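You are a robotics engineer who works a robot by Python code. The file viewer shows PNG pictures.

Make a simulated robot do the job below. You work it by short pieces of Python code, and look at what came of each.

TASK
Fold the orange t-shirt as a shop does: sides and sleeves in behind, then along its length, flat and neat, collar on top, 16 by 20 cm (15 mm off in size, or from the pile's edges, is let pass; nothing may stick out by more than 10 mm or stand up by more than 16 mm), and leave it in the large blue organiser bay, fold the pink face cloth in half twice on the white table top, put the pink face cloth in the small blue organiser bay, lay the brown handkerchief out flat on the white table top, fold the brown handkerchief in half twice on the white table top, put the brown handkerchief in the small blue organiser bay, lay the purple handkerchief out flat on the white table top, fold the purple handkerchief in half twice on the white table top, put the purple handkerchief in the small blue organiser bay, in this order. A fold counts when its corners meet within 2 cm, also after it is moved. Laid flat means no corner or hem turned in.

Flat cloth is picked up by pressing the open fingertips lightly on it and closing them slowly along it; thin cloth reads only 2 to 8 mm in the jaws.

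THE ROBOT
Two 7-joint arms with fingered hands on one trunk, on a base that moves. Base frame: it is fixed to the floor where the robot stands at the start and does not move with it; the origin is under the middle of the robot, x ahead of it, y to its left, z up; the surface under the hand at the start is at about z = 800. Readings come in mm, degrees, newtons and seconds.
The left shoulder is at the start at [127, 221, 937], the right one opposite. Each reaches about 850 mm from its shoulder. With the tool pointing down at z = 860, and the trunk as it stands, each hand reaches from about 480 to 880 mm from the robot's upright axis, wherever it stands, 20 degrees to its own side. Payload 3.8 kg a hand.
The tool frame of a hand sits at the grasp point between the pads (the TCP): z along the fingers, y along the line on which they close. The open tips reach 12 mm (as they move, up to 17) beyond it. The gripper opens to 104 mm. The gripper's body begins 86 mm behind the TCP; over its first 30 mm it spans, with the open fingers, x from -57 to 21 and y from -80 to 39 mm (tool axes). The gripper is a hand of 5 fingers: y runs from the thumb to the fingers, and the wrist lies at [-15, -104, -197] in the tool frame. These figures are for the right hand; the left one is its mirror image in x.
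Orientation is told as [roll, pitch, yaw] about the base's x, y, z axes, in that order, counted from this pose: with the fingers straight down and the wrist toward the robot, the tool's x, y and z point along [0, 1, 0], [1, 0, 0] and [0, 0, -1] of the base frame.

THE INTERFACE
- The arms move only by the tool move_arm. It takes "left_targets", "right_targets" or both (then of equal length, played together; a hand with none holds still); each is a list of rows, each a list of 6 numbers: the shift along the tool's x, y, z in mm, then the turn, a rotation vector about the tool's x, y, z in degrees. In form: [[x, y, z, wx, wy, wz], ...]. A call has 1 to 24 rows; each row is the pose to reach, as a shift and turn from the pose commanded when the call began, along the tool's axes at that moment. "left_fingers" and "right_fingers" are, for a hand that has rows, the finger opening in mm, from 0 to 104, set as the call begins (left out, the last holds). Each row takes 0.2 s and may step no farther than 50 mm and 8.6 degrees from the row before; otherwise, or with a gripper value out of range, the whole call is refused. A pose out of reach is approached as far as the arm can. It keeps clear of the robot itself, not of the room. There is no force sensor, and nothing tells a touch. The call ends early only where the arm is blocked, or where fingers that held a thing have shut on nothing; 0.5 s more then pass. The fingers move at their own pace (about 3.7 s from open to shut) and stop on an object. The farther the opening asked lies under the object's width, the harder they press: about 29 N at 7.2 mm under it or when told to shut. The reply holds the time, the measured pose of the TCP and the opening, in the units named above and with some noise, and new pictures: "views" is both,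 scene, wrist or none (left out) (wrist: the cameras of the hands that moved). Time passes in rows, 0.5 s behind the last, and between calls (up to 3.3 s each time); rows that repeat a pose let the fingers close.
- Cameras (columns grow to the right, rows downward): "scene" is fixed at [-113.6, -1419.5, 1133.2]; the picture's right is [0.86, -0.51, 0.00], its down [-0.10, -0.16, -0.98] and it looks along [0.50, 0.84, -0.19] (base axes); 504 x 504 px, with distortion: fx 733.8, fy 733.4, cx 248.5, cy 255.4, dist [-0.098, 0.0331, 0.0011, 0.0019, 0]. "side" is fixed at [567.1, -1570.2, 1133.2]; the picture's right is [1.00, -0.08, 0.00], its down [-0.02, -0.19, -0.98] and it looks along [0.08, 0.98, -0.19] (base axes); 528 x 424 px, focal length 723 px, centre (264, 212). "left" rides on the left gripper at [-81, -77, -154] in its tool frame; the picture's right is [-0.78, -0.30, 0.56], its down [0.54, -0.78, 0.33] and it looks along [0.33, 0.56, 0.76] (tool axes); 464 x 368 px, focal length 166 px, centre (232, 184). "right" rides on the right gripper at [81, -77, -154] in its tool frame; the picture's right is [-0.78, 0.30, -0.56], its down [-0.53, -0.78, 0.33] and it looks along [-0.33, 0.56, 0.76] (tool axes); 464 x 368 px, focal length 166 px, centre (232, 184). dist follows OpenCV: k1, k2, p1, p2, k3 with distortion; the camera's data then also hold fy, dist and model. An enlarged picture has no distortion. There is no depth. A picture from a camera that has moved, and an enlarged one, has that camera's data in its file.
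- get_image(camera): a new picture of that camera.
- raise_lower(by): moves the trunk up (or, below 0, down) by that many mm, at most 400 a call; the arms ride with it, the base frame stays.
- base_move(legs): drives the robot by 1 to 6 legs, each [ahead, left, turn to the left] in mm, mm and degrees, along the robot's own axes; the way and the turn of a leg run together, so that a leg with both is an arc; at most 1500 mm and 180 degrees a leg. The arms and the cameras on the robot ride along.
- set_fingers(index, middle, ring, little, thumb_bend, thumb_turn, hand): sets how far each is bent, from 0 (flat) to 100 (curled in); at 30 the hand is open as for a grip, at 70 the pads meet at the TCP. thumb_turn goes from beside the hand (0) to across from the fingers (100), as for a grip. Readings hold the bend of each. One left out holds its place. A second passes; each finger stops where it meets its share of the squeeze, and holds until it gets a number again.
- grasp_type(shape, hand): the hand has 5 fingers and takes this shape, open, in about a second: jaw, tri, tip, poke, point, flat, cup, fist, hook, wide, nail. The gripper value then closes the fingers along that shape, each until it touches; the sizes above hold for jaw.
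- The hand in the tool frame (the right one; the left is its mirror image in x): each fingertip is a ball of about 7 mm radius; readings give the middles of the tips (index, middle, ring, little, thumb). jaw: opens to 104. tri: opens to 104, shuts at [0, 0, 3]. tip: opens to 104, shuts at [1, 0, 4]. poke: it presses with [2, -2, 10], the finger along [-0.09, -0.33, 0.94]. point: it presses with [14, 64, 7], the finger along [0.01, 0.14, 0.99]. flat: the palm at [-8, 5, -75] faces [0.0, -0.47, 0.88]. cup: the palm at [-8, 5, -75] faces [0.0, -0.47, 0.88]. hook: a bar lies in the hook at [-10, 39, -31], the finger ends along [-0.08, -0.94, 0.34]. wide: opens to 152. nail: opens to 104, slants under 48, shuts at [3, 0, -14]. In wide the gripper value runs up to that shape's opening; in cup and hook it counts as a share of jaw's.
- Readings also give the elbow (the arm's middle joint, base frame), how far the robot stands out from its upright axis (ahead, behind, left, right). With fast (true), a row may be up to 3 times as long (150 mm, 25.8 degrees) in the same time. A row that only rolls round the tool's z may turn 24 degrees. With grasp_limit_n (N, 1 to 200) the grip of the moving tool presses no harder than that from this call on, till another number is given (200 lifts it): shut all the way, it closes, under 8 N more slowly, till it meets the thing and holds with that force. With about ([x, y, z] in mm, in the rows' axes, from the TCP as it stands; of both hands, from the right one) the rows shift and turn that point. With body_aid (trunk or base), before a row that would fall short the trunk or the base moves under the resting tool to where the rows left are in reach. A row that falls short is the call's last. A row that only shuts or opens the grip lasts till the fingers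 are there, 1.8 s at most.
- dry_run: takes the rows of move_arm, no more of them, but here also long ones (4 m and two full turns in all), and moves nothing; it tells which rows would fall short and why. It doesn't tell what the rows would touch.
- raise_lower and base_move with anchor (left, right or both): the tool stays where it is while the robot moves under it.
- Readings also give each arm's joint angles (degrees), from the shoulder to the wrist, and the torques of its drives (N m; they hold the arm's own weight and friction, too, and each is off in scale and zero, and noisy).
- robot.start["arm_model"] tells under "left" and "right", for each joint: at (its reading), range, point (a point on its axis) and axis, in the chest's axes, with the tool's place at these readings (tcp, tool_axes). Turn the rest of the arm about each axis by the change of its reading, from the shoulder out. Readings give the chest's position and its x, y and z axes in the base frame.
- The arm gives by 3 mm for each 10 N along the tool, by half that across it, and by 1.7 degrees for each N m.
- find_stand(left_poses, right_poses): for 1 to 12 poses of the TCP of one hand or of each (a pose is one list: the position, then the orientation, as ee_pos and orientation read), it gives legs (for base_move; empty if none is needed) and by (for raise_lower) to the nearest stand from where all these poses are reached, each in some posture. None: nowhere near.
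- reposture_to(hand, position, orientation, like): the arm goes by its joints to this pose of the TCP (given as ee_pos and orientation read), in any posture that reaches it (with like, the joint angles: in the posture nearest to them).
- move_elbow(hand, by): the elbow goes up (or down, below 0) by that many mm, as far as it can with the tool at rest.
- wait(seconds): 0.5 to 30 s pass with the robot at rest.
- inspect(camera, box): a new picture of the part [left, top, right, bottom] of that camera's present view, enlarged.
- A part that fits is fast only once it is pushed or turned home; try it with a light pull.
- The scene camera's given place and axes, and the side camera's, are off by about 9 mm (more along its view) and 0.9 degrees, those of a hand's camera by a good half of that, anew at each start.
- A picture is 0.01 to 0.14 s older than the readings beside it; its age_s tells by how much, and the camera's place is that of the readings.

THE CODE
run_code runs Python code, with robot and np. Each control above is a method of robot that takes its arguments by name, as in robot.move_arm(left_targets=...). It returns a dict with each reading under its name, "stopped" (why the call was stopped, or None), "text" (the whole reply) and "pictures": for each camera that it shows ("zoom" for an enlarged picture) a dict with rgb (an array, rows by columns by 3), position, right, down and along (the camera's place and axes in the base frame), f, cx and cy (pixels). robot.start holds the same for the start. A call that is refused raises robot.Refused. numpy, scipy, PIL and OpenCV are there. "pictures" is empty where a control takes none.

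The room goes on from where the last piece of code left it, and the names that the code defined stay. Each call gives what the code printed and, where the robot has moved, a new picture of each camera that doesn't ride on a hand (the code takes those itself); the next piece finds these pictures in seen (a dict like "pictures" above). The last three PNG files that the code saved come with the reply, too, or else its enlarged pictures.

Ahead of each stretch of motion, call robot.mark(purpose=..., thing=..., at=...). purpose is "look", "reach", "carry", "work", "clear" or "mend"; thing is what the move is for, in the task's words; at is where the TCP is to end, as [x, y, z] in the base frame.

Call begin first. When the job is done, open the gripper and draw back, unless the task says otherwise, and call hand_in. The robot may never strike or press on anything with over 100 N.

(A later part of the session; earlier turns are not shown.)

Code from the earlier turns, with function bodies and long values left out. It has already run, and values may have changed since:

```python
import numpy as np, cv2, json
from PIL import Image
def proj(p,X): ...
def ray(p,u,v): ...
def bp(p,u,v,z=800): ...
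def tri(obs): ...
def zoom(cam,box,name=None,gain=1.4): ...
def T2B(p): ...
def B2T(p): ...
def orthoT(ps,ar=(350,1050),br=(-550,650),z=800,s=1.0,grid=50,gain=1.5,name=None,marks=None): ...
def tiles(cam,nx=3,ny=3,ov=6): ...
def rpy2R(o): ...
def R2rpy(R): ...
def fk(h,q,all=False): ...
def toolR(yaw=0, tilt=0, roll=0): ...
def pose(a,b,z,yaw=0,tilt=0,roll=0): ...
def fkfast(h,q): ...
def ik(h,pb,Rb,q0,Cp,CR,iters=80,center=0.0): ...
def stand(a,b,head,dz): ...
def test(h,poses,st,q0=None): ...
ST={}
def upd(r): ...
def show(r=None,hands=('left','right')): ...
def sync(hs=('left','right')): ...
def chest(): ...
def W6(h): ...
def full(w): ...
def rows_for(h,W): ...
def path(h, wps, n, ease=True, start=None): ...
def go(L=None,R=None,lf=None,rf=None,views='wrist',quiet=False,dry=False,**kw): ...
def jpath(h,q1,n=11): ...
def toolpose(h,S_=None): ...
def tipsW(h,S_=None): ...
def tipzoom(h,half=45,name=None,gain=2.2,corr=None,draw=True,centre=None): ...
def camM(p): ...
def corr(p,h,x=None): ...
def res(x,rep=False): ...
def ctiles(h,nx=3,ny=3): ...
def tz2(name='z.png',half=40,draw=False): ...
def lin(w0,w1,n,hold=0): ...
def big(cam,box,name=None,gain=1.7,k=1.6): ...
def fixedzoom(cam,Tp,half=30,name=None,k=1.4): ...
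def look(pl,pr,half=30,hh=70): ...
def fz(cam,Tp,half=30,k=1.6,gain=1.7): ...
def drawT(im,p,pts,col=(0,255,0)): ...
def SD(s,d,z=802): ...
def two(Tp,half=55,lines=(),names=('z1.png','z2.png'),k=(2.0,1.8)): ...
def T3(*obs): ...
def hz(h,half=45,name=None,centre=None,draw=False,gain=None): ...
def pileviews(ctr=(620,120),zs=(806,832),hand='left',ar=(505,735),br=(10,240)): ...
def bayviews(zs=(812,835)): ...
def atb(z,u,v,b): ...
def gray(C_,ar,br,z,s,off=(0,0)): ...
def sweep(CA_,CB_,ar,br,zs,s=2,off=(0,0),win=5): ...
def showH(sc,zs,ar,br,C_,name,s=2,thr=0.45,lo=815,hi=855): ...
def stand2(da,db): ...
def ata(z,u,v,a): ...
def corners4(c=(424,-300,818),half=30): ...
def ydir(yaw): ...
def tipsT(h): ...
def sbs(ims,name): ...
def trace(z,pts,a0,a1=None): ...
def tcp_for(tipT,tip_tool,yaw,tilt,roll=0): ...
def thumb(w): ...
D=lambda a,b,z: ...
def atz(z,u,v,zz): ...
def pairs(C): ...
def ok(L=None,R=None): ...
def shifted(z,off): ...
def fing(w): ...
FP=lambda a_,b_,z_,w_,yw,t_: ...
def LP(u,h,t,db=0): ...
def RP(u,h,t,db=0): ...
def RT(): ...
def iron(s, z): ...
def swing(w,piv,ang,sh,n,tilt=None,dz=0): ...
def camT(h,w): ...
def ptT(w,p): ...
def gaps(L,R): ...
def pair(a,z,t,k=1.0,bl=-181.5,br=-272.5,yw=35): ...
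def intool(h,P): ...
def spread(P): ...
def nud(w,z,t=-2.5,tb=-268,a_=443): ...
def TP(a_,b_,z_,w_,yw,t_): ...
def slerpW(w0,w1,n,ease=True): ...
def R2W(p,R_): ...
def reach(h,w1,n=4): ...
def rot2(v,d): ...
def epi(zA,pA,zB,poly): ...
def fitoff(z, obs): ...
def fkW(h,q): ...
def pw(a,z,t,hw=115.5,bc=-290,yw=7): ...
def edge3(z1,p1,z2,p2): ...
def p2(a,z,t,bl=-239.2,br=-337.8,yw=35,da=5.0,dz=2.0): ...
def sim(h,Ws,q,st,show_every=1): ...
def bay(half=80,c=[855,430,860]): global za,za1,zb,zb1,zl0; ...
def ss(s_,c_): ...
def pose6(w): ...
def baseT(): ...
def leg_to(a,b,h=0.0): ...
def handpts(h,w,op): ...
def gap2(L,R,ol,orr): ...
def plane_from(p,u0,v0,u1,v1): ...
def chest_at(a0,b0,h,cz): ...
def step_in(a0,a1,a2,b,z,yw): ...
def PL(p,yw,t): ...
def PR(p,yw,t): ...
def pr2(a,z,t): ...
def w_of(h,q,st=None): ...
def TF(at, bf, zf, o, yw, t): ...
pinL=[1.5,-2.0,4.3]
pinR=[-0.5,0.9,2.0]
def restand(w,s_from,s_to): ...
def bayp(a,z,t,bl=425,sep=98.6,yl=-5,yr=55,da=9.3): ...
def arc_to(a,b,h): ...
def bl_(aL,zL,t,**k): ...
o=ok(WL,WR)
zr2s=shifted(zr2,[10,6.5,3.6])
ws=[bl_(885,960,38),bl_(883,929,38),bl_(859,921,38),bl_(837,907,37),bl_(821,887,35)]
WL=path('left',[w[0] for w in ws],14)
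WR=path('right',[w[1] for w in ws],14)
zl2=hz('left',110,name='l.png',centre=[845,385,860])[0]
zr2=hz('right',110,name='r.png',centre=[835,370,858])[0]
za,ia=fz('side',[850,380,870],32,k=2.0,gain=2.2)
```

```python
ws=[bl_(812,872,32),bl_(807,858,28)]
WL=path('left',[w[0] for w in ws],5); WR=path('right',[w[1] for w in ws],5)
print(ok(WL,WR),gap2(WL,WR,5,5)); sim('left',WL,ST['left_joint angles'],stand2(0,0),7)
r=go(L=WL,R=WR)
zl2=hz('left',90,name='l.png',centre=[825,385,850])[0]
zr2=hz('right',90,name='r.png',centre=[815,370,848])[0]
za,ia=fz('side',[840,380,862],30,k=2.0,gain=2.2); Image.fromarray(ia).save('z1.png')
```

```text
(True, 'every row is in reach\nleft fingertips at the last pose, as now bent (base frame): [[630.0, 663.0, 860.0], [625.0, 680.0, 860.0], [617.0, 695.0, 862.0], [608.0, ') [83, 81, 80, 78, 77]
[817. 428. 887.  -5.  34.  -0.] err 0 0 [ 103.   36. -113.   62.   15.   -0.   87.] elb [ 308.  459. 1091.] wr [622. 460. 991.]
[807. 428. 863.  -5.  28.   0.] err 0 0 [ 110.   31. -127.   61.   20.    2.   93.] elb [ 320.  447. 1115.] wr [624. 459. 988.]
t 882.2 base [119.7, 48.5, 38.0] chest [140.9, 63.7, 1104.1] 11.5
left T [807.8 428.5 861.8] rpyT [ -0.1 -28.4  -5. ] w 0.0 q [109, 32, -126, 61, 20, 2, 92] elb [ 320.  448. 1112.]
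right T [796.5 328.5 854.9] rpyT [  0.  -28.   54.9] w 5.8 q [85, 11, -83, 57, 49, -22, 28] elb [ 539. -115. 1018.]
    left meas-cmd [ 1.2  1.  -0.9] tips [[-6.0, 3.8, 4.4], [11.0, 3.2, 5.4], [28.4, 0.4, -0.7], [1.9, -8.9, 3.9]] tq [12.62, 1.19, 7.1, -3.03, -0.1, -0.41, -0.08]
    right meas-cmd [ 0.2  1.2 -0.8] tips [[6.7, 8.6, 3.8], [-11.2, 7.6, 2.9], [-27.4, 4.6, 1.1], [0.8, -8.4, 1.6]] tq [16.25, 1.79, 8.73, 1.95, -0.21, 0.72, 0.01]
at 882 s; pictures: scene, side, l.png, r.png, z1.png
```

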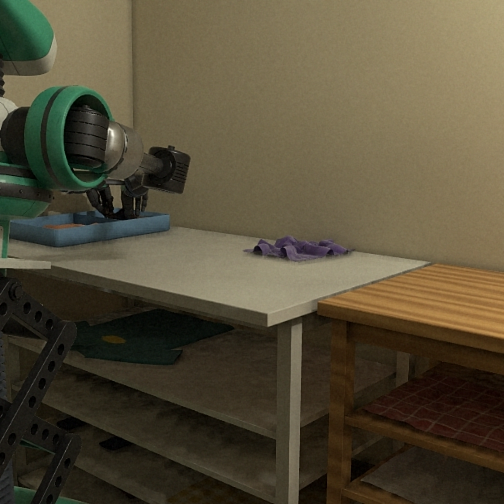

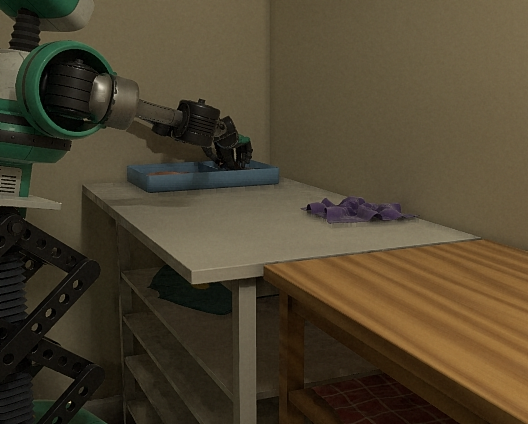

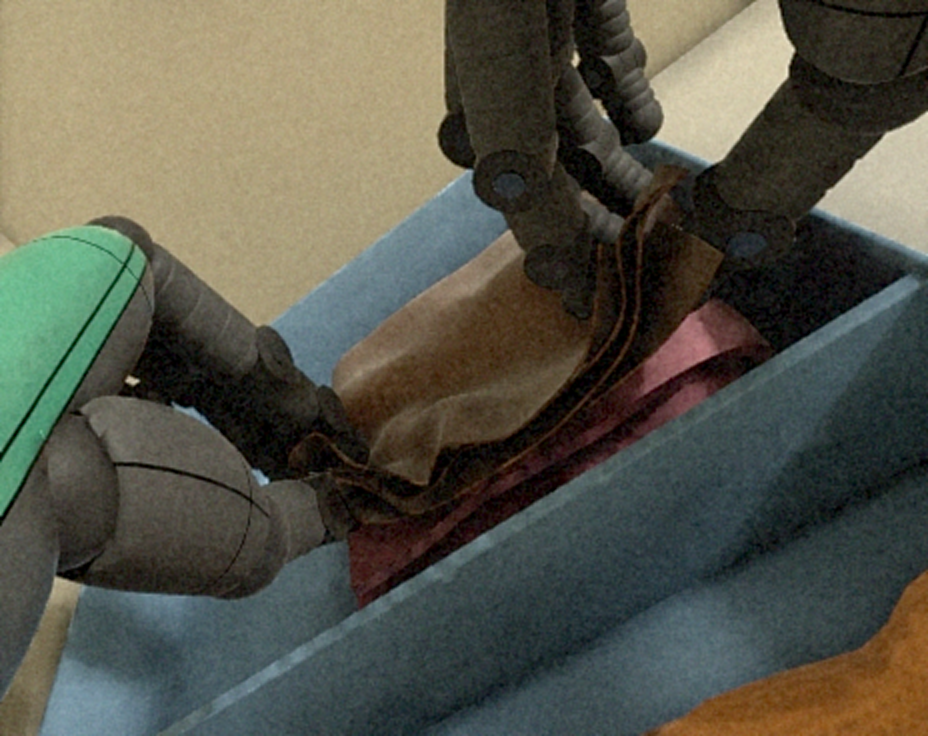

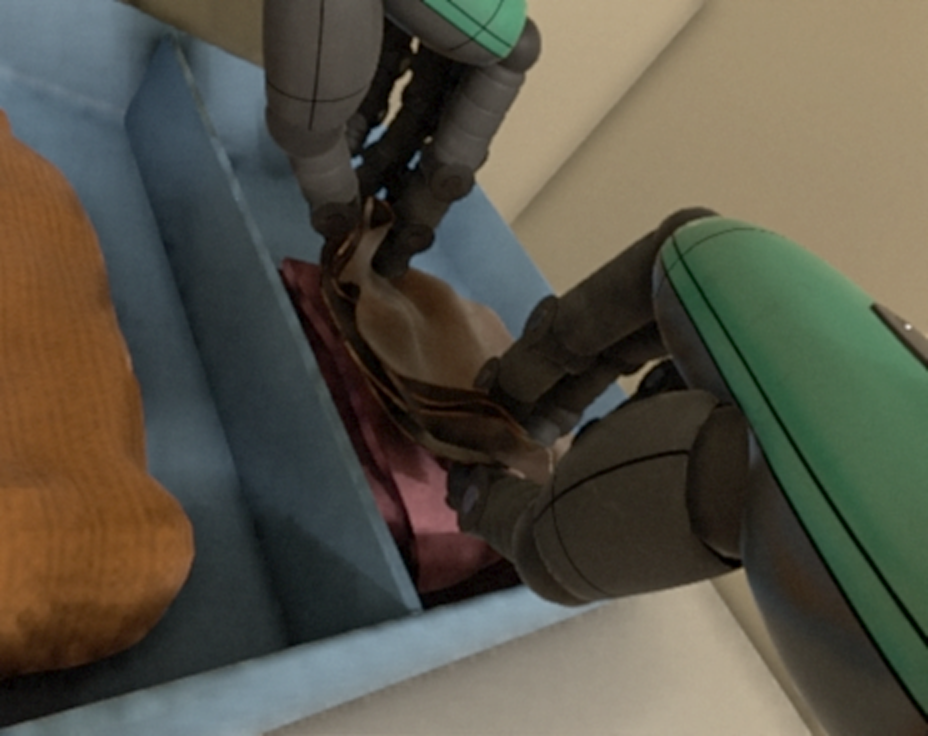

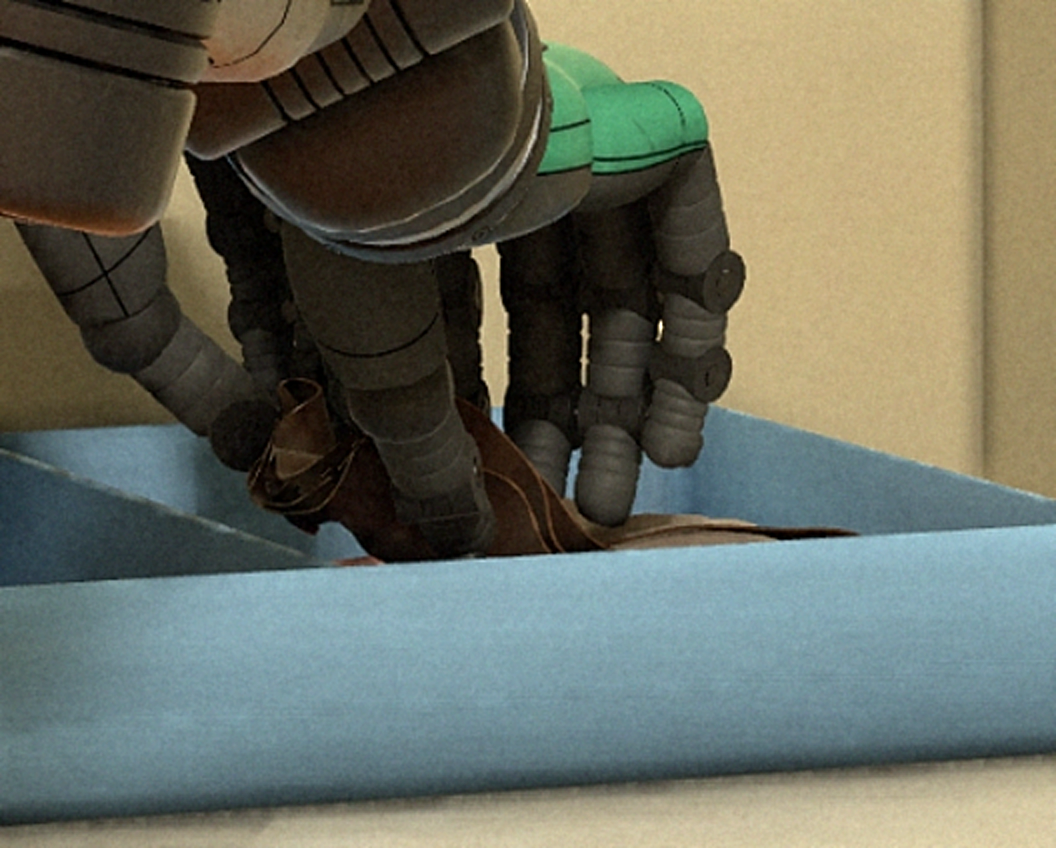

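```python
fl=ptT(W6('left'),[0,4,4.3]); fr=ptT(W6('right'),[0,8,3.5]); print(fl.round(1),fr.round(1))
ops=[3,7,12,17,22,28,33,39,44,50,55,61,66,66]
tl_=[25,20,15,10,6,3,1,0,-1,-2,-3,-4,-5,-5]
dz=[2,5,9,12,14,15,15,14,13,12,11,10,10,10]
WL=np.array([FP(fl[0]+2,fl[1],fl[2]+d,o,-5-5*min(1,i/7),t) for i,(o,t,d) in enumerate(zip(ops,tl_,dz))])
WR=np.array([FP(fr[0]+1.5,fr[1]+1.5,fr[2]+d,o,55+7*min(1,i/7),t) for i,(o,t,d) in enumerate(zip(ops,tl_,dz))])
print(ok(WL,WR),[gap2([l],[r_],o,o)[0] for l,r_,o in zip(WL,WR,ops)])
print([ptT(w,thumb(o))[[0,2]].round().tolist() for w,o in zip(WL,ops)]); print([ptT(w,thumb(o)).round().tolist() for w,o in zip(WR,ops)])
sim('left',WL,ST['left_joint angles'],stand2(0,0),4);sim('right',WR,ST['right_joint angles'],stand2(0,0),4);
```

```text
[812.1 427.  860.8] [801.3 334.4 856.4]
(False, 'right hand would fall short: row 8, 9, 10, 11, 12, 13, 14 (row 8: the arm is stretched; short by 4.0 mm and 3.0 degrees; the last pose is in reach with the trun') [74, 71, 68, 65, 63, 62, 61, 62, 62, 62, 62, 63, 63, 63]
[[797.0, 856.0], [793.0, 859.0], [788.0, 863.0], [782.0, 868.0], [777.0, 872.0], [771.0, 874.0], [766.0, 876.0], [761.0, 876.0], [756.0, 876.0], [750.0, 876.0], [745.0, 876.0], [739.0, 877.0], [734.0, 879.0], [734.0, 879.0]]
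[[793.0, 322.0, 851.0], [791.0, 318.0, 854.0], [788.0, 314.0, 859.0], [786.0, 309.0, 863.0], [783.0, 304.0, 867.0], [781.0, 298.0, 870.0], [779.0, 294.0, 871.0], [777.0, 288.0, 871.0], [775.0, 284.0, 871.0], [772.0, 278.0, 871.0], [770.0, 274.0, 872.0], [767.0, 269.0, 872.0], [764.0, 264.0, 874.0], [764.0, 264.0, 874.0]]
[804. 428. 863.  -5.  25.   0.] err 0 0 [ 114.   28. -137.   60.   24.    4.   97.] elb [ 329.  435. 1134.] wr [628. 458. 997.]
[795. 430. 877.  -8.   6.   0.] err 0 0 [ 116.   16. -145.   41.  -17.   32.  147.] elb [ 363.  389. 1144.] wr [ 674.  462. 1062.]
[785. 432. 878. -10.  -1.   0.] err 0 0 [ 112.   12. -145.   29.  -18.   45.  147.] elb [ 376.  371. 1127.] wr [ 688.  465. 1077.]
[775. 434. 878. -10.  -5.   0.] err 0 0 [ 111.   10. -145.   26.  -20.   51.  148.] elb [ 380.  365. 1122.] wr [ 691.  464. 1084.]
[775. 434. 878. -10.  -5.   0.] err 0 0 [ 111.   10. -145.   26.  -20.   51.  148.] elb [ 380.  365. 1122.] wr [ 691.  464. 1084.]
[797. 328. 858.  55.  25.   0.] err 0 0 [ 88.  10. -85.  55.  57. -24.  23.] elb [ 540. -108. 1030.] wr [707. 173. 993.]
[793. 320. 872.  59.   6.   0.] err 0 0 [ 95.  -5. -82.  28.  86. -46. -10.] elb [ 517.  -36. 1070.] wr [ 742.  205. 1058.]
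[789. 310. 874.  62.  -1.   0.] err 10 0 [ 97. -10. -81.  19.  89. -54. -18.] elb [ 505.  -15. 1079.] wr [ 747.  208. 1068.]
[784. 300. 874.  62.  -5.   0.] err 14 0 [ 98.  -9. -84.  21.  91. -58. -15.] elb [ 508.  -19. 1082.] wr [ 745.  209. 1074.]
[784. 300. 874.  62.  -5.   0.] err 14 0 [ 98.  -9. -84.  21.  91. -58. -15.] elb [ 508.  -19. 1082.] wr [ 745.  209. 1074.]
at 882 s; pictures: scene, side
```

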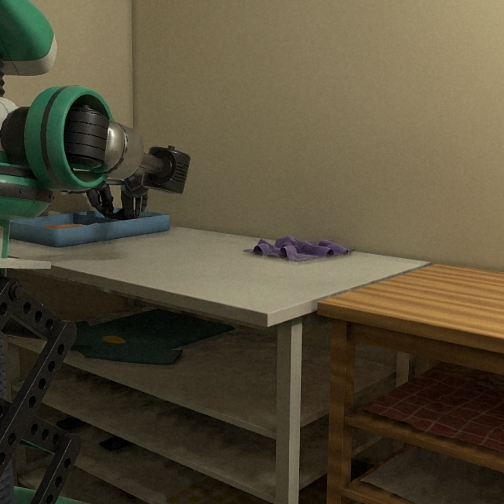

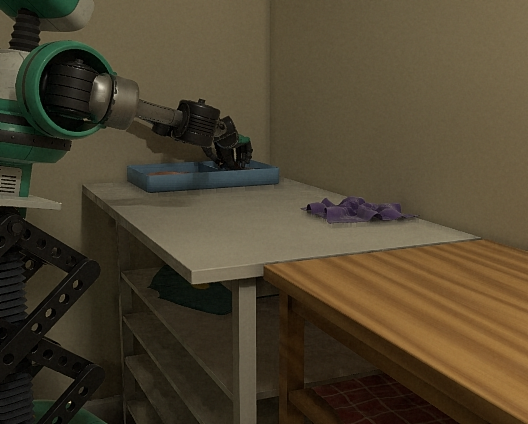

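```python
tr_=[25,21,17,13,10,8,8,8,8,8,8,8,8,8]; dzr=[2,5,9,13,15,16,17,17,17,16,15,13,12,12]
WR=np.array([FP(fr[0]+1.5,fr[1]+1.5,fr[2]+d,o,55+3*min(1,i/7),t) for i,(o,t,d) in enumerate(zip(ops,tr_,dzr))])
o_=ok(WL,WR); print(o_,[gap2([l],[r_],o,o)[0] for l,r_,o in zip(WL,WR,ops)]); print([ptT(w,thumb(o)).round().tolist() for w,o in zip(WR,ops)])
if o_[0]:
    robot.mark(purpose='clear',thing='brown handkerchief',at=T2B(WL[-1][:3]).tolist())
    r=go(L=WL,R=WR,lf=66,rf=66)
    zl2=hz('left',90,name='l.png',centre=[825,385,850])[0]
    zr2=hz('right',90,name='r.png',centre=[815,370,848])[0]
    za,ia=fz('side',[840,380,862],30,k=2.0,gain=2.2); Image.fromarray(ia).save('z1.png')
```

```text
(True, 'every row is in reach\nleft fingertips at the last pose, as now bent (base frame): [[596.0, 658.0, 873.0], [592.0, 675.0, 872.0], [587.0, 691.0, 877.0], [586.0, ') [74, 72, 70, 68, 66, 66, 67, 68, 70, 71, 72, 73, 74, 74]
[[793.0, 322.0, 851.0], [791.0, 319.0, 854.0], [788.0, 314.0, 858.0], [785.0, 310.0, 863.0], [782.0, 305.0, 866.0], [779.0, 300.0, 867.0], [777.0, 296.0, 867.0], [774.0, 290.0, 867.0], [771.0, 286.0, 866.0], [768.0, 281.0, 864.0], [766.0, 277.0, 862.0], [762.0, 272.0, 859.0], [760.0, 268.0, 858.0], [760.0, 268.0, 858.0]]
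t 885.3 base [119.7, 48.5, 38.0] chest [140.7, 63.5, 1104.2] 11.5
left T [774.4 435.7 878. ] rpyT [-0.1  5.1 -9.9] w 66.1 q [109, 12, -134, 24, -33, 53, 150] elb [ 378.  368. 1114.]
right T [781.5 302.3 865.9] rpyT [-0.1 -7.8 57.8] w 65.6 q [94, 6, -85, 48, 78, -44, 5] elb [ 540.  -88. 1061.]
    left meas-cmd [-0.1  1.7 -0.3] tips [[-6.3, 39.7, 3.5], [11.2, 40.4, 4.4], [26.8, 41.0, 0.4], [-0.4, -40.9, 3.2]] tq [13.3, -0.53, 3.07, -3.84, 0.56, -0.43, 0.01]
    right meas-cmd [ 0.4  1.1 -0.8] tips [[6.1, 40.5, 4.0], [-11.1, 40.3, 3.4], [-28.1, 40.2, 0.4], [0.2, -41.1, 3.2]] tq [15.92, 0.54, 8.45, 1.07, 0.14, 0.95, -0.02]
at 885 s; pictures: scene, side, l.png, r.png, z1.png
```

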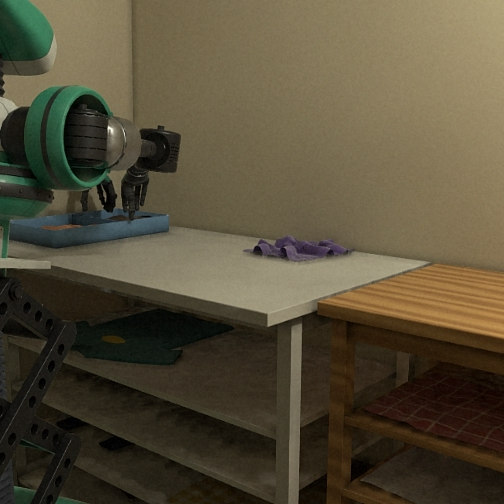

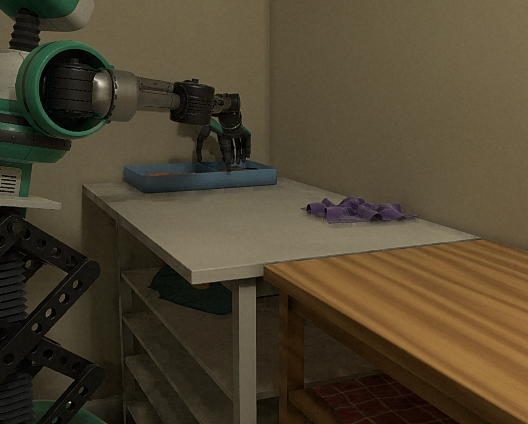

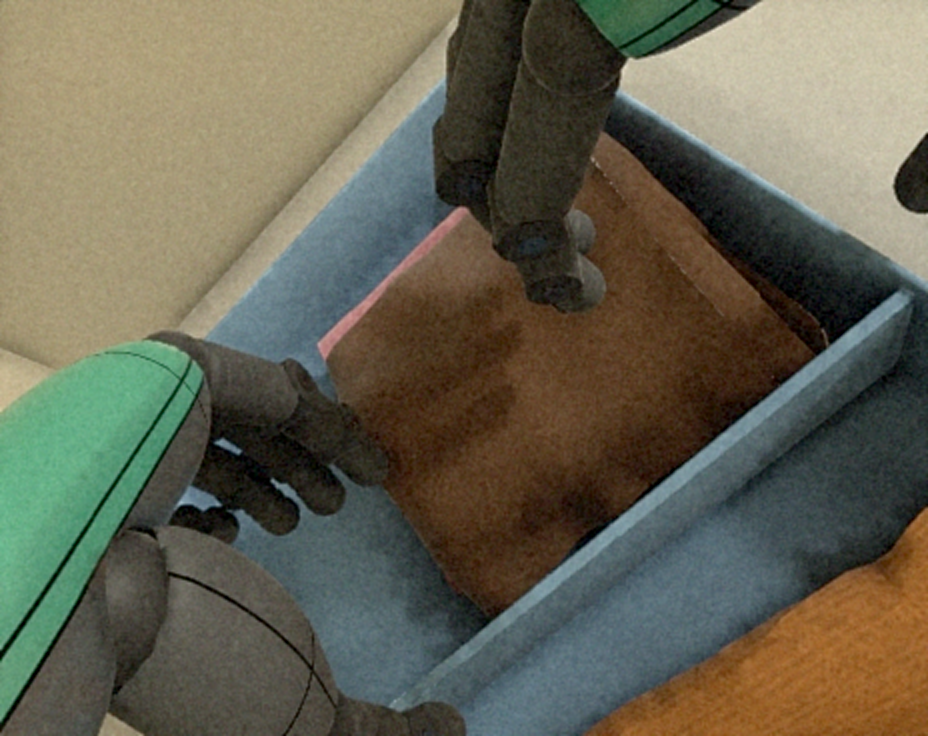

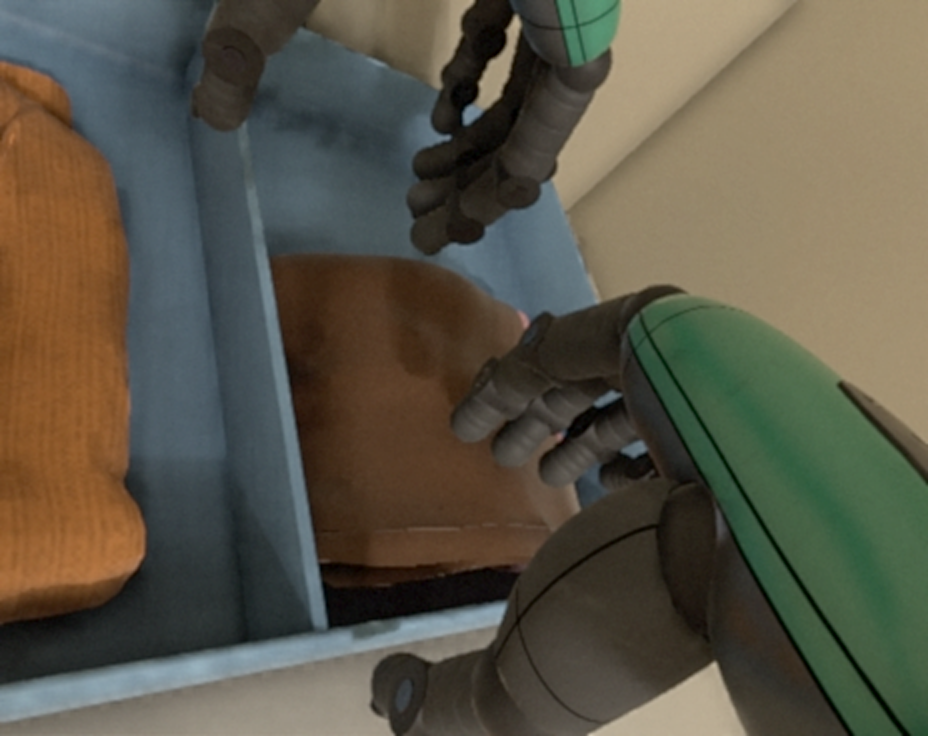

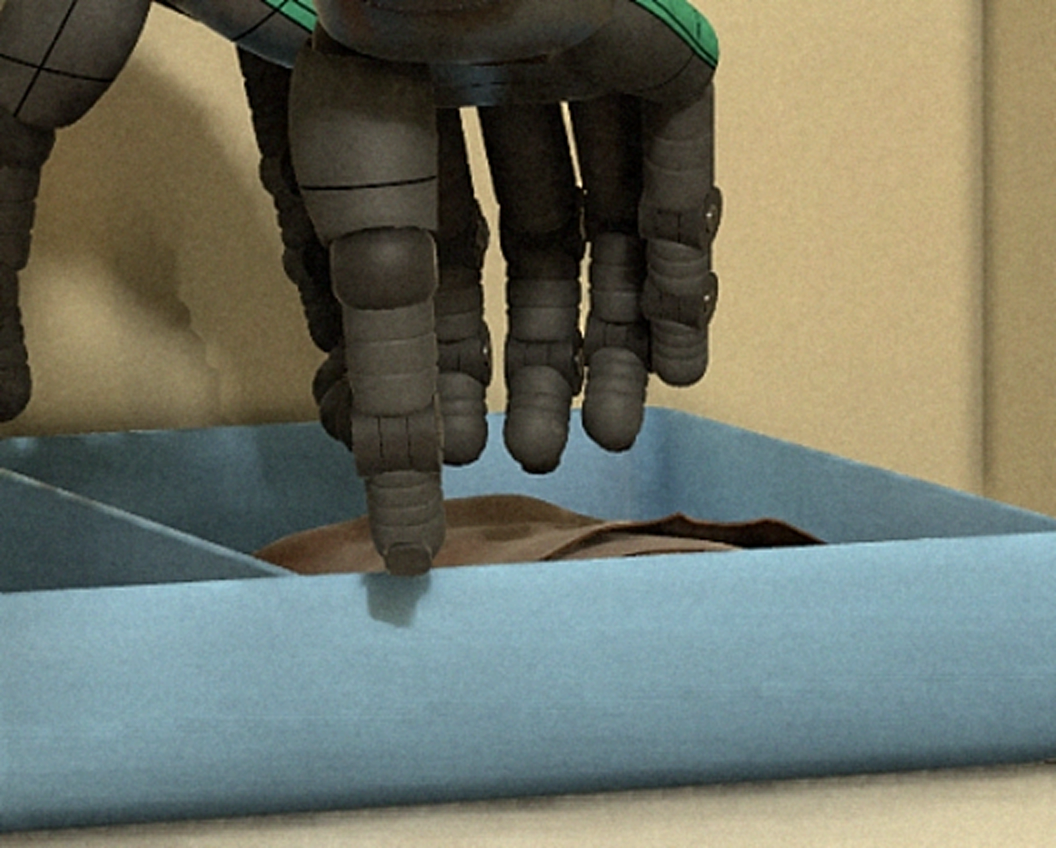

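```python
tl=ctiles('left'); 
orthoT(tl,(730,950),(280,480),z=840,s=4.2,grid=20,gain=2.8,name='o.png')
zl2=hz('left',25,name='l.png',centre=[775,325,835],gain=4)[0]
s0=robot.start['pictures']['side']['rgb']; s1=robot.get_image(camera='side')['pictures']['side']['rgb']
c0=robot.start['pictures']['scene']['rgb']; c1=robot.get_image(camera='scene')['pictures']['scene']['rgb']
f=lambda im,y0,y1,x0,x1: np.clip(cv2.resize(im[y0:y1,x0:x1],None,fx=6,fy=6,interpolation=cv2.INTER_CUBIC)*2.2,0,255).astype(np.uint8)
Image.fromarray(np.vstack([f(s0,150,200,115,295),f(s1,150,200,115,295),f(c0,200,250,0,180),f(c1,200,250,0,180)])).save('z1.png')
```

```text
at 885 s; pictures: o.png, l.png, z1.png
```

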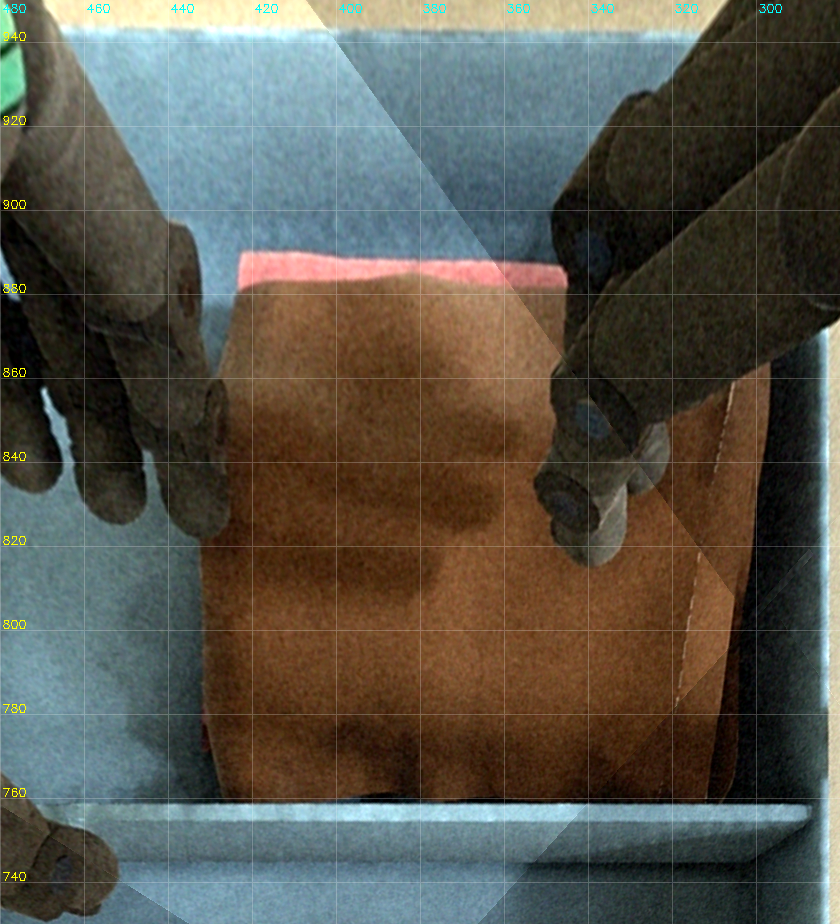

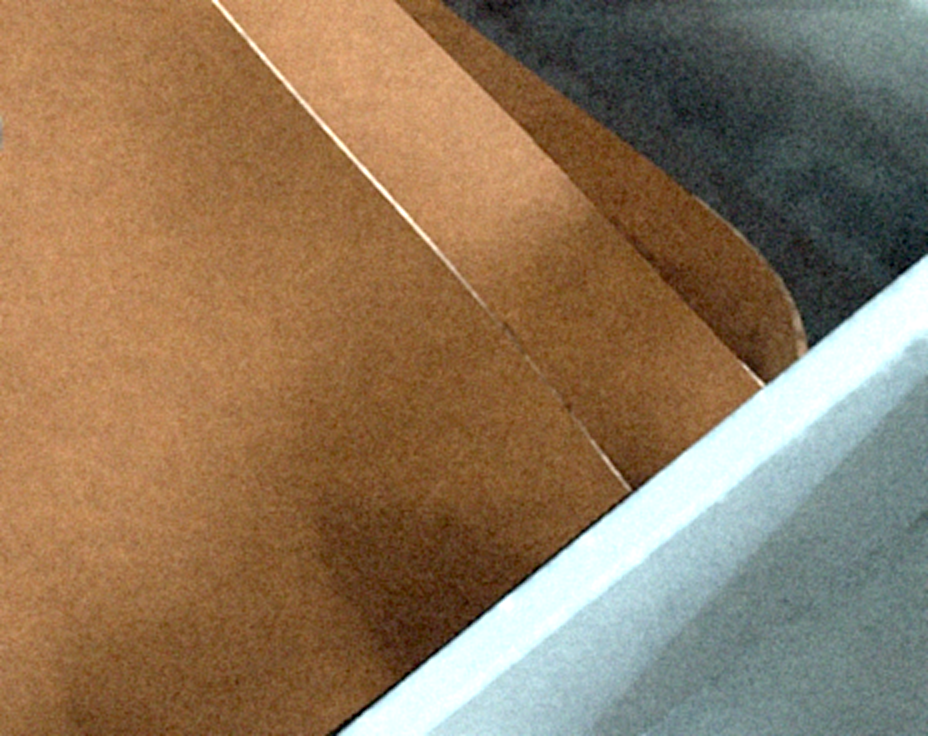

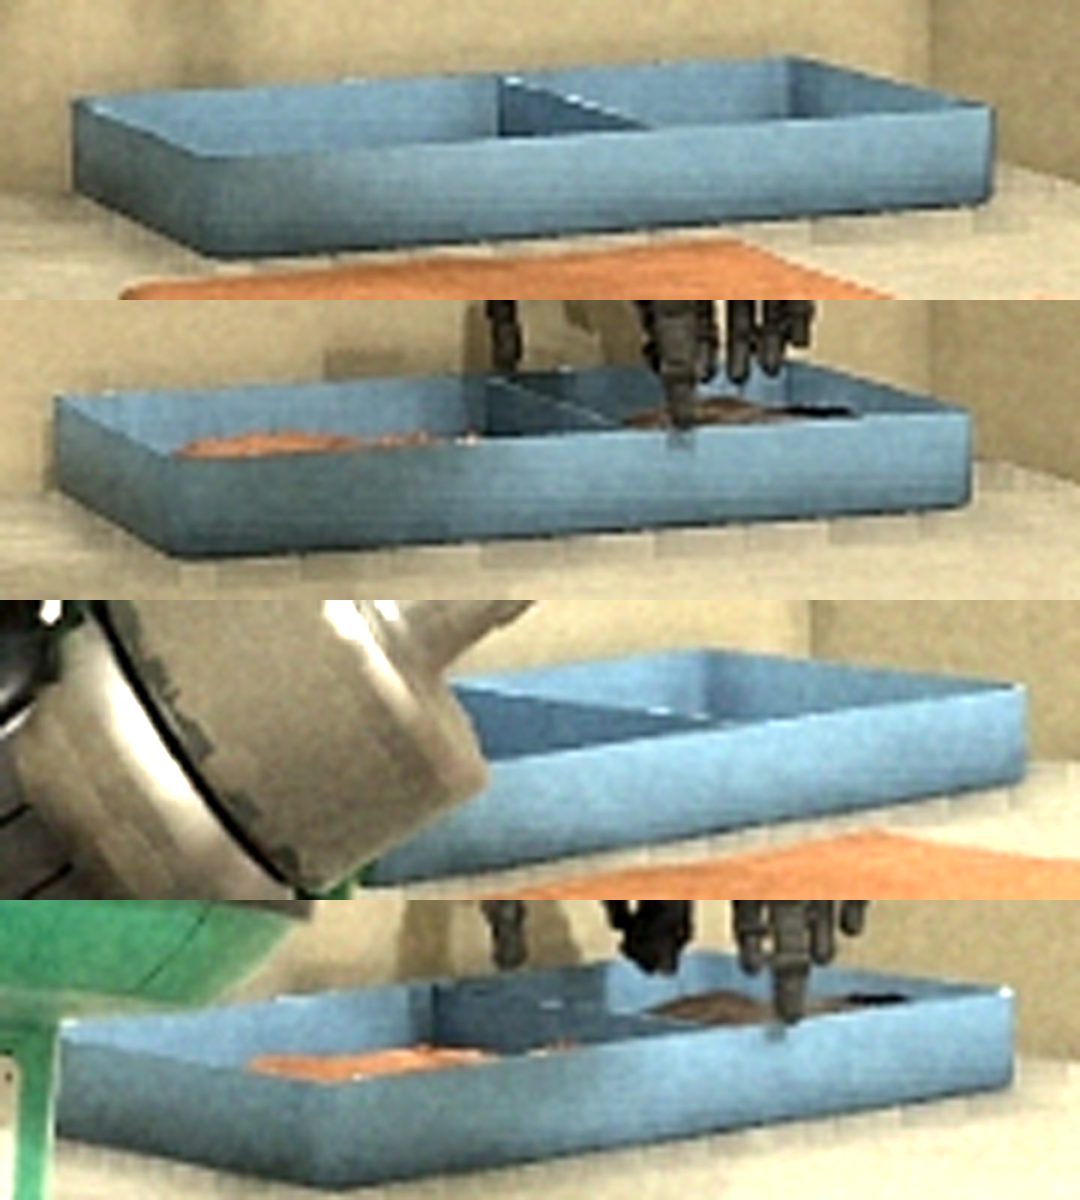

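```python
WR=path('right',[[775,290,895,57,11,0],[735,215,940,50,18,0],[690,120,955,38,20,0]],14)
WL=path('left',[[780,440,900,-6,0,0],[800,455,922,12,9,0],[818,466,930,34,15,0]],14)
print(ok(WL,WR),gap2(WL,WR,50,66)); sim('left',WL,ST['left_joint angles'],stand2(0,0),5); print(camT('left',WL[-1]).round(),handpts('left',WL[-1],30)[:,1].max())
```

```text
(False, 'left hand would fall short: row 9, 10, 11, 12, 13, 14 (row 9: joint 5, 7 at its end (1 is at the shoulder); short by 6.0 mm and 7.0 degrees; another posture of ') [79, 88, 101, 106, 111, 120, 126, 131, 140, 151, 164, 176, 188, 198]
[776. 435. 884.  -9.  -4.   0.] err 0 0 [ 111.   14. -134.   29.  -33.   50.  152.] elb [ 373.  376. 1125.] wr [ 688.  465. 1088.]
[790. 448. 914.   3.   5.   0.] err 0 0 [ 122.   17. -145.   46.  -33.   32.  170.] elb [ 353.  394. 1172.] wr [ 668.  458. 1101.]
[811. 462. 928.  25.  13.   0.] err 24 12 [ 104.    4. -145.    4.  -25.   44.  170.] elb [ 393.  335. 1085.] wr [ 693.  469. 1105.]
[818. 466. 930.  34.  15.   0.] err 30 19 [ 103.    5. -145.    4.  -23.   40.  170.] elb [ 391.  340. 1081.] wr [ 689.  478. 1096.]
[ 769.  335. 1059.] 511.7388213089179
at 885 s; pictures: scene, side
```

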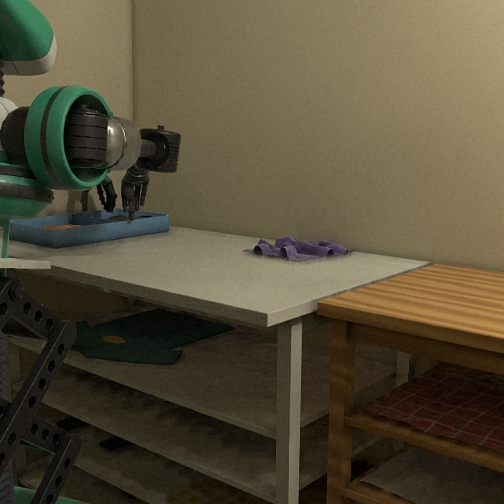

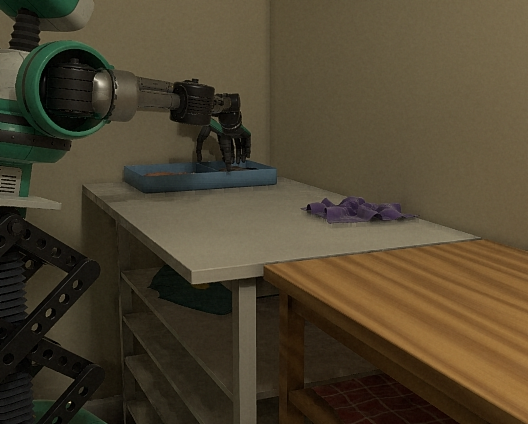

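```python
WR=path('right',[[775,290,895,57,11,0],[740,235,935,52,17,0],[715,185,950,48,20,0]],10)
for end in([792,425,935,-3,-2,0],[788,425,935,-6,-2,0],[785,425,935,-8,-2,0]):
    WL=path('left',[[778,434,900,-9,-4,0],end],10); o=ok(WL,WR); print(o,gap2(WL,WR,66,66),camT('left',WL[-1]).round())
    if o[0]: break
if o[0]:
    robot.mark(purpose='look',thing='brown handkerchief',at=T2B(WL[-1][:3]).tolist())
    r=go(L=WL,R=WR)
    tl=ctiles('left'); orthoT(tl,(730,930),(280,470),z=836,s=4.5,grid=20,gain=2.8,name='o.png')
    zl2=hz('left',22,name='l.png',centre=[770,318,832],gain=4)[0]
    zr2=hz('right',30,name='r.png',centre=[770,318,832],gain=3.5)[0]
```

```text
(True, 'every row is in reach\nleft fingertips at the last pose, as now bent (base frame): [[650.0, 666.0, 929.0], [646.0, 682.0, 929.0], [642.0, 698.0, 933.0], [639.0, ') [78, 85, 96, 103, 109, 119, 131, 138, 145, 151] [ 716.  348. 1092.]
t 887.8 base [119.7, 48.5, 38.0] chest [140.7, 63.6, 1104.2] 11.5
left T [792.5 426.4 934.7] rpyT [-0.1  2.  -2.9] w 66.1 q [114, 12, -128, 27, -44, 52, 164] elb [ 376.  368. 1141.]
right T [715.  186.6 949.6] rpyT [  0.  -19.9  48.2] w 65.6 q [97, 42, -85, 106, 49, -49, 48] elb [ 543. -267. 1082.]
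    left meas-cmd [ 0.5  1.4 -0.3] tips [[-6.3, 39.7, 3.5], [11.2, 40.4, 4.4], [26.8, 41.0, 0.4], [-0.4, -40.9, 3.2]] tq [13.16, -0.38, 4.11, -3.57, 0.29, -0.53, -0.03]
    right meas-cmd [ 0.   1.6 -0.4] tips [[6.1, 40.5, 4.0], [-11.1, 40.3, 3.4], [-28.1, 40.2, 0.4], [0.2, -41.1, 3.2]] tq [12.8, 1.2, 11.04, 0.41, -0.52, 0.78, -0.03]
at 888 s; pictures: scene, side, o.png, l.png, r.png
```

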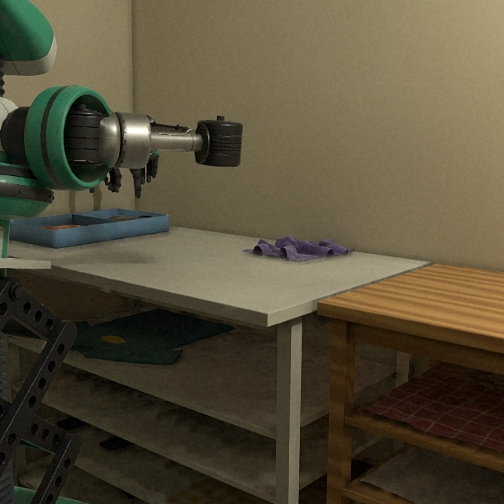

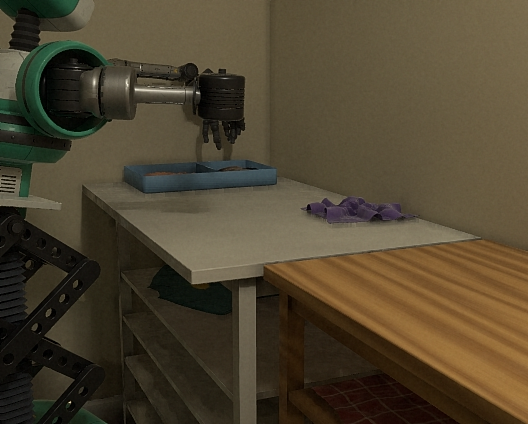

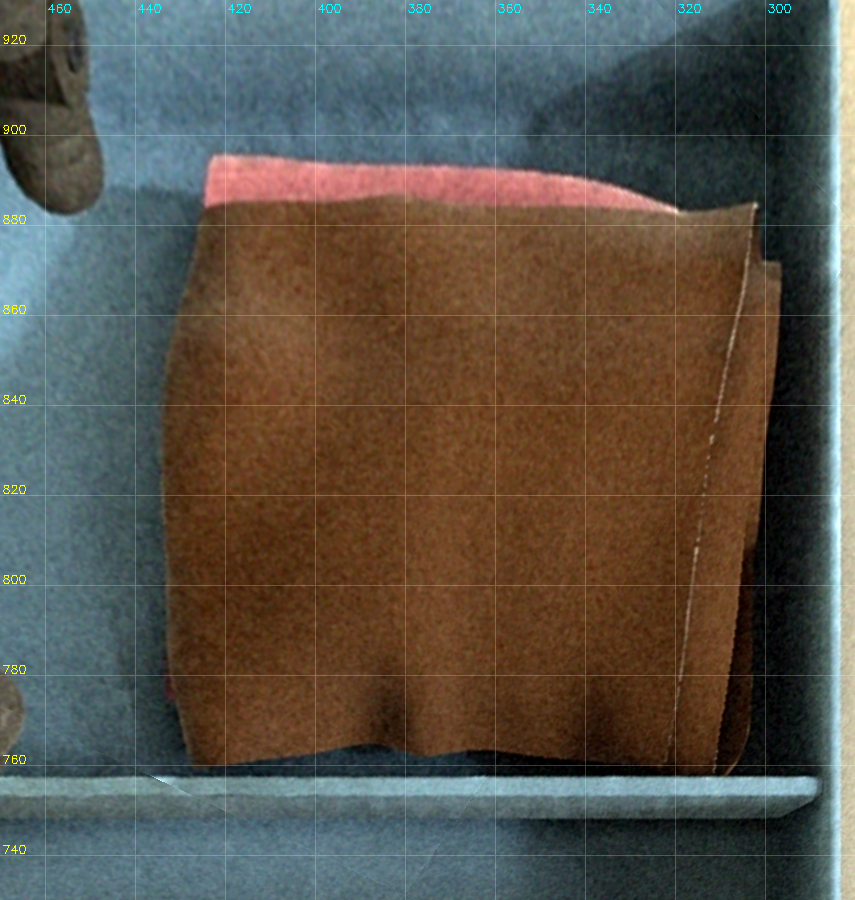

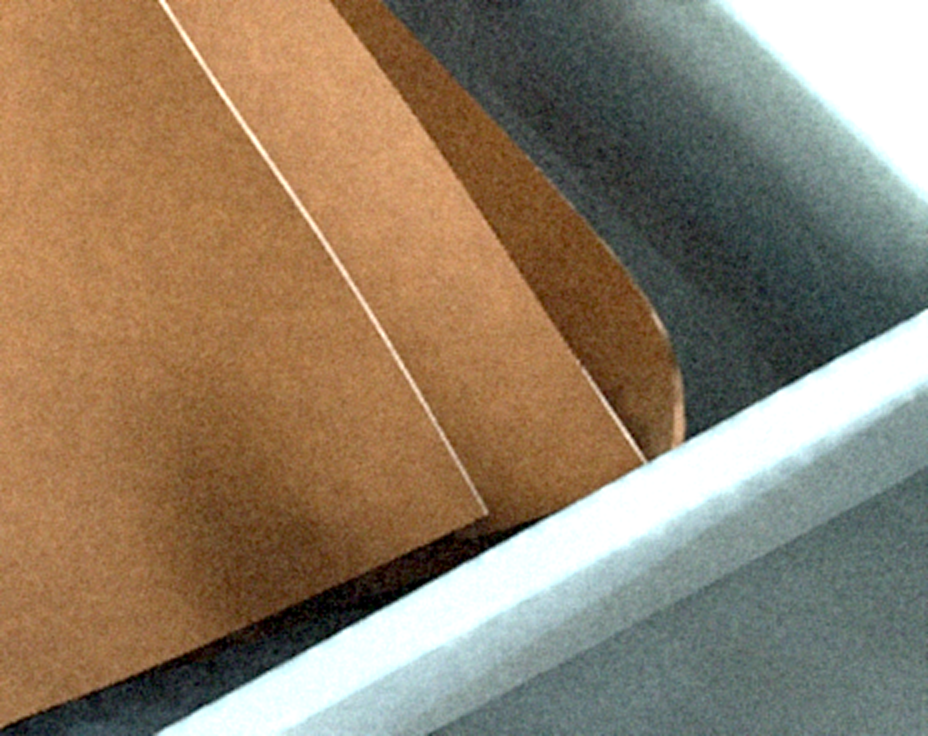

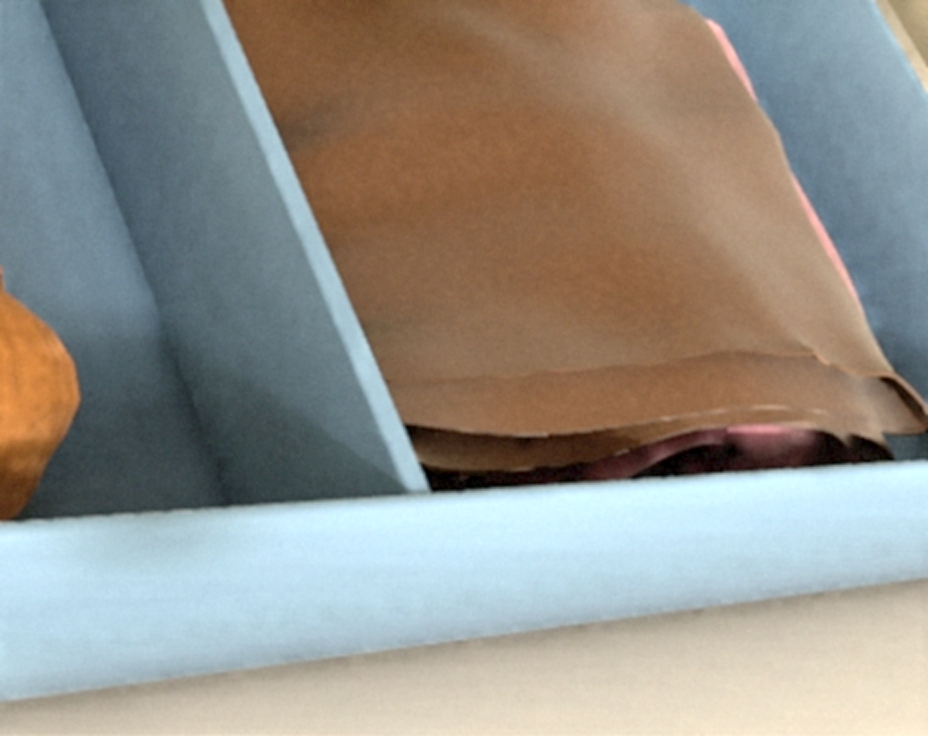

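```python
zrs=shifted(zr2,[-10,-6.5,-3.6])
Lc=B2T(zl2['position']); print('left cam',Lc.round())
# the ply edges as seen from the left camera (ortho at z=836), crossed with rays of the right camera
def cross(u,v,line):
    o=B2T(zrs['position']); d=B2T(ray(zrs,u/2,v/2)); best=None
    for z in np.arange(815,860,0.25):
        p=o+d*(z-o[2])/d[2]; q=Lc+(p-Lc)*(836-Lc[2])/(z-Lc[2]); e=abs(q[1]-np.interp(q[0],line[:,0],line[:,1]))
        if best is None or e<best[0]: best=(e,p.round(1))
    return best[1]
top=np.array([[760,322],[780,319],[800,316.5],[820,314],[840,310.5],[860,305.5],[885,302]]); sec=np.array([[758,311],[780,307.5],[800,305],[820,301.5],[840,299.5],[870,296]]); thd=np.array([[757,309],[762,306],[775,303],[800,302.5],[810,302]])
print('top',[cross(*p,top).tolist() for p in[(390,383),(500,374),(600,366),(745,352),(815,355)]])
print('2nd',[cross(*p,sec).tolist() for p in[(412,426),(500,436),(600,428)]])
print('3rd',[cross(*p,thd).tolist() for p in[(425,464),(480,471),(560,467)]])
print('divider right end: left cam',atz(tl[0] if False else zl2,900/2,325/2,855).round(1),' right cam',atz(zrs,428/2,490/2,855).round(1))
```

```text
left cam [ 720.  349. 1092.]
top [[764.6, 321.6, 840.0], [781.8, 319.6, 845.0], [798.7, 317.8, 849.5], [824.2, 314.8, 857.5], [838.3, 312.4, 859.8]]
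2nd [[762.9, 311.1, 843.0], [778.2, 308.6, 843.0], [795.5, 307.1, 846.5]]
3rd [[764.7, 305.8, 840.0], [773.9, 303.8, 840.2], [789.3, 303.5, 840.5]]
divider right end: left cam [754.6 296.8 855. ]  right cam [751.6 291.5 855. ]
at 888 s; pictures: none, as the robot has not moved
```

```python
def avgz(h,half,centre,n=8,name='l.png',gam=0.5):
    zs_=[hz(h,half,centre=centre)[0] for i in range(n)]
    im=np.mean([z['rgb'].astype(float) for z in zs_],axis=0); im=im/np.percentile(im,97)
    out=(np.clip(im,0,1)**gam*255).astype(np.uint8); Image.fromarray(cv2.resize(out,None,fx=2,fy=2,interpolation=cv2.INTER_CUBIC)).save(name); return zs_[0]
zl2=avgz('left',26,[763,335,835]); zr2=avgz('right',20,[762,305,832],name='r.png')
```

```text
at 888 s; pictures: l.png, r.png
```

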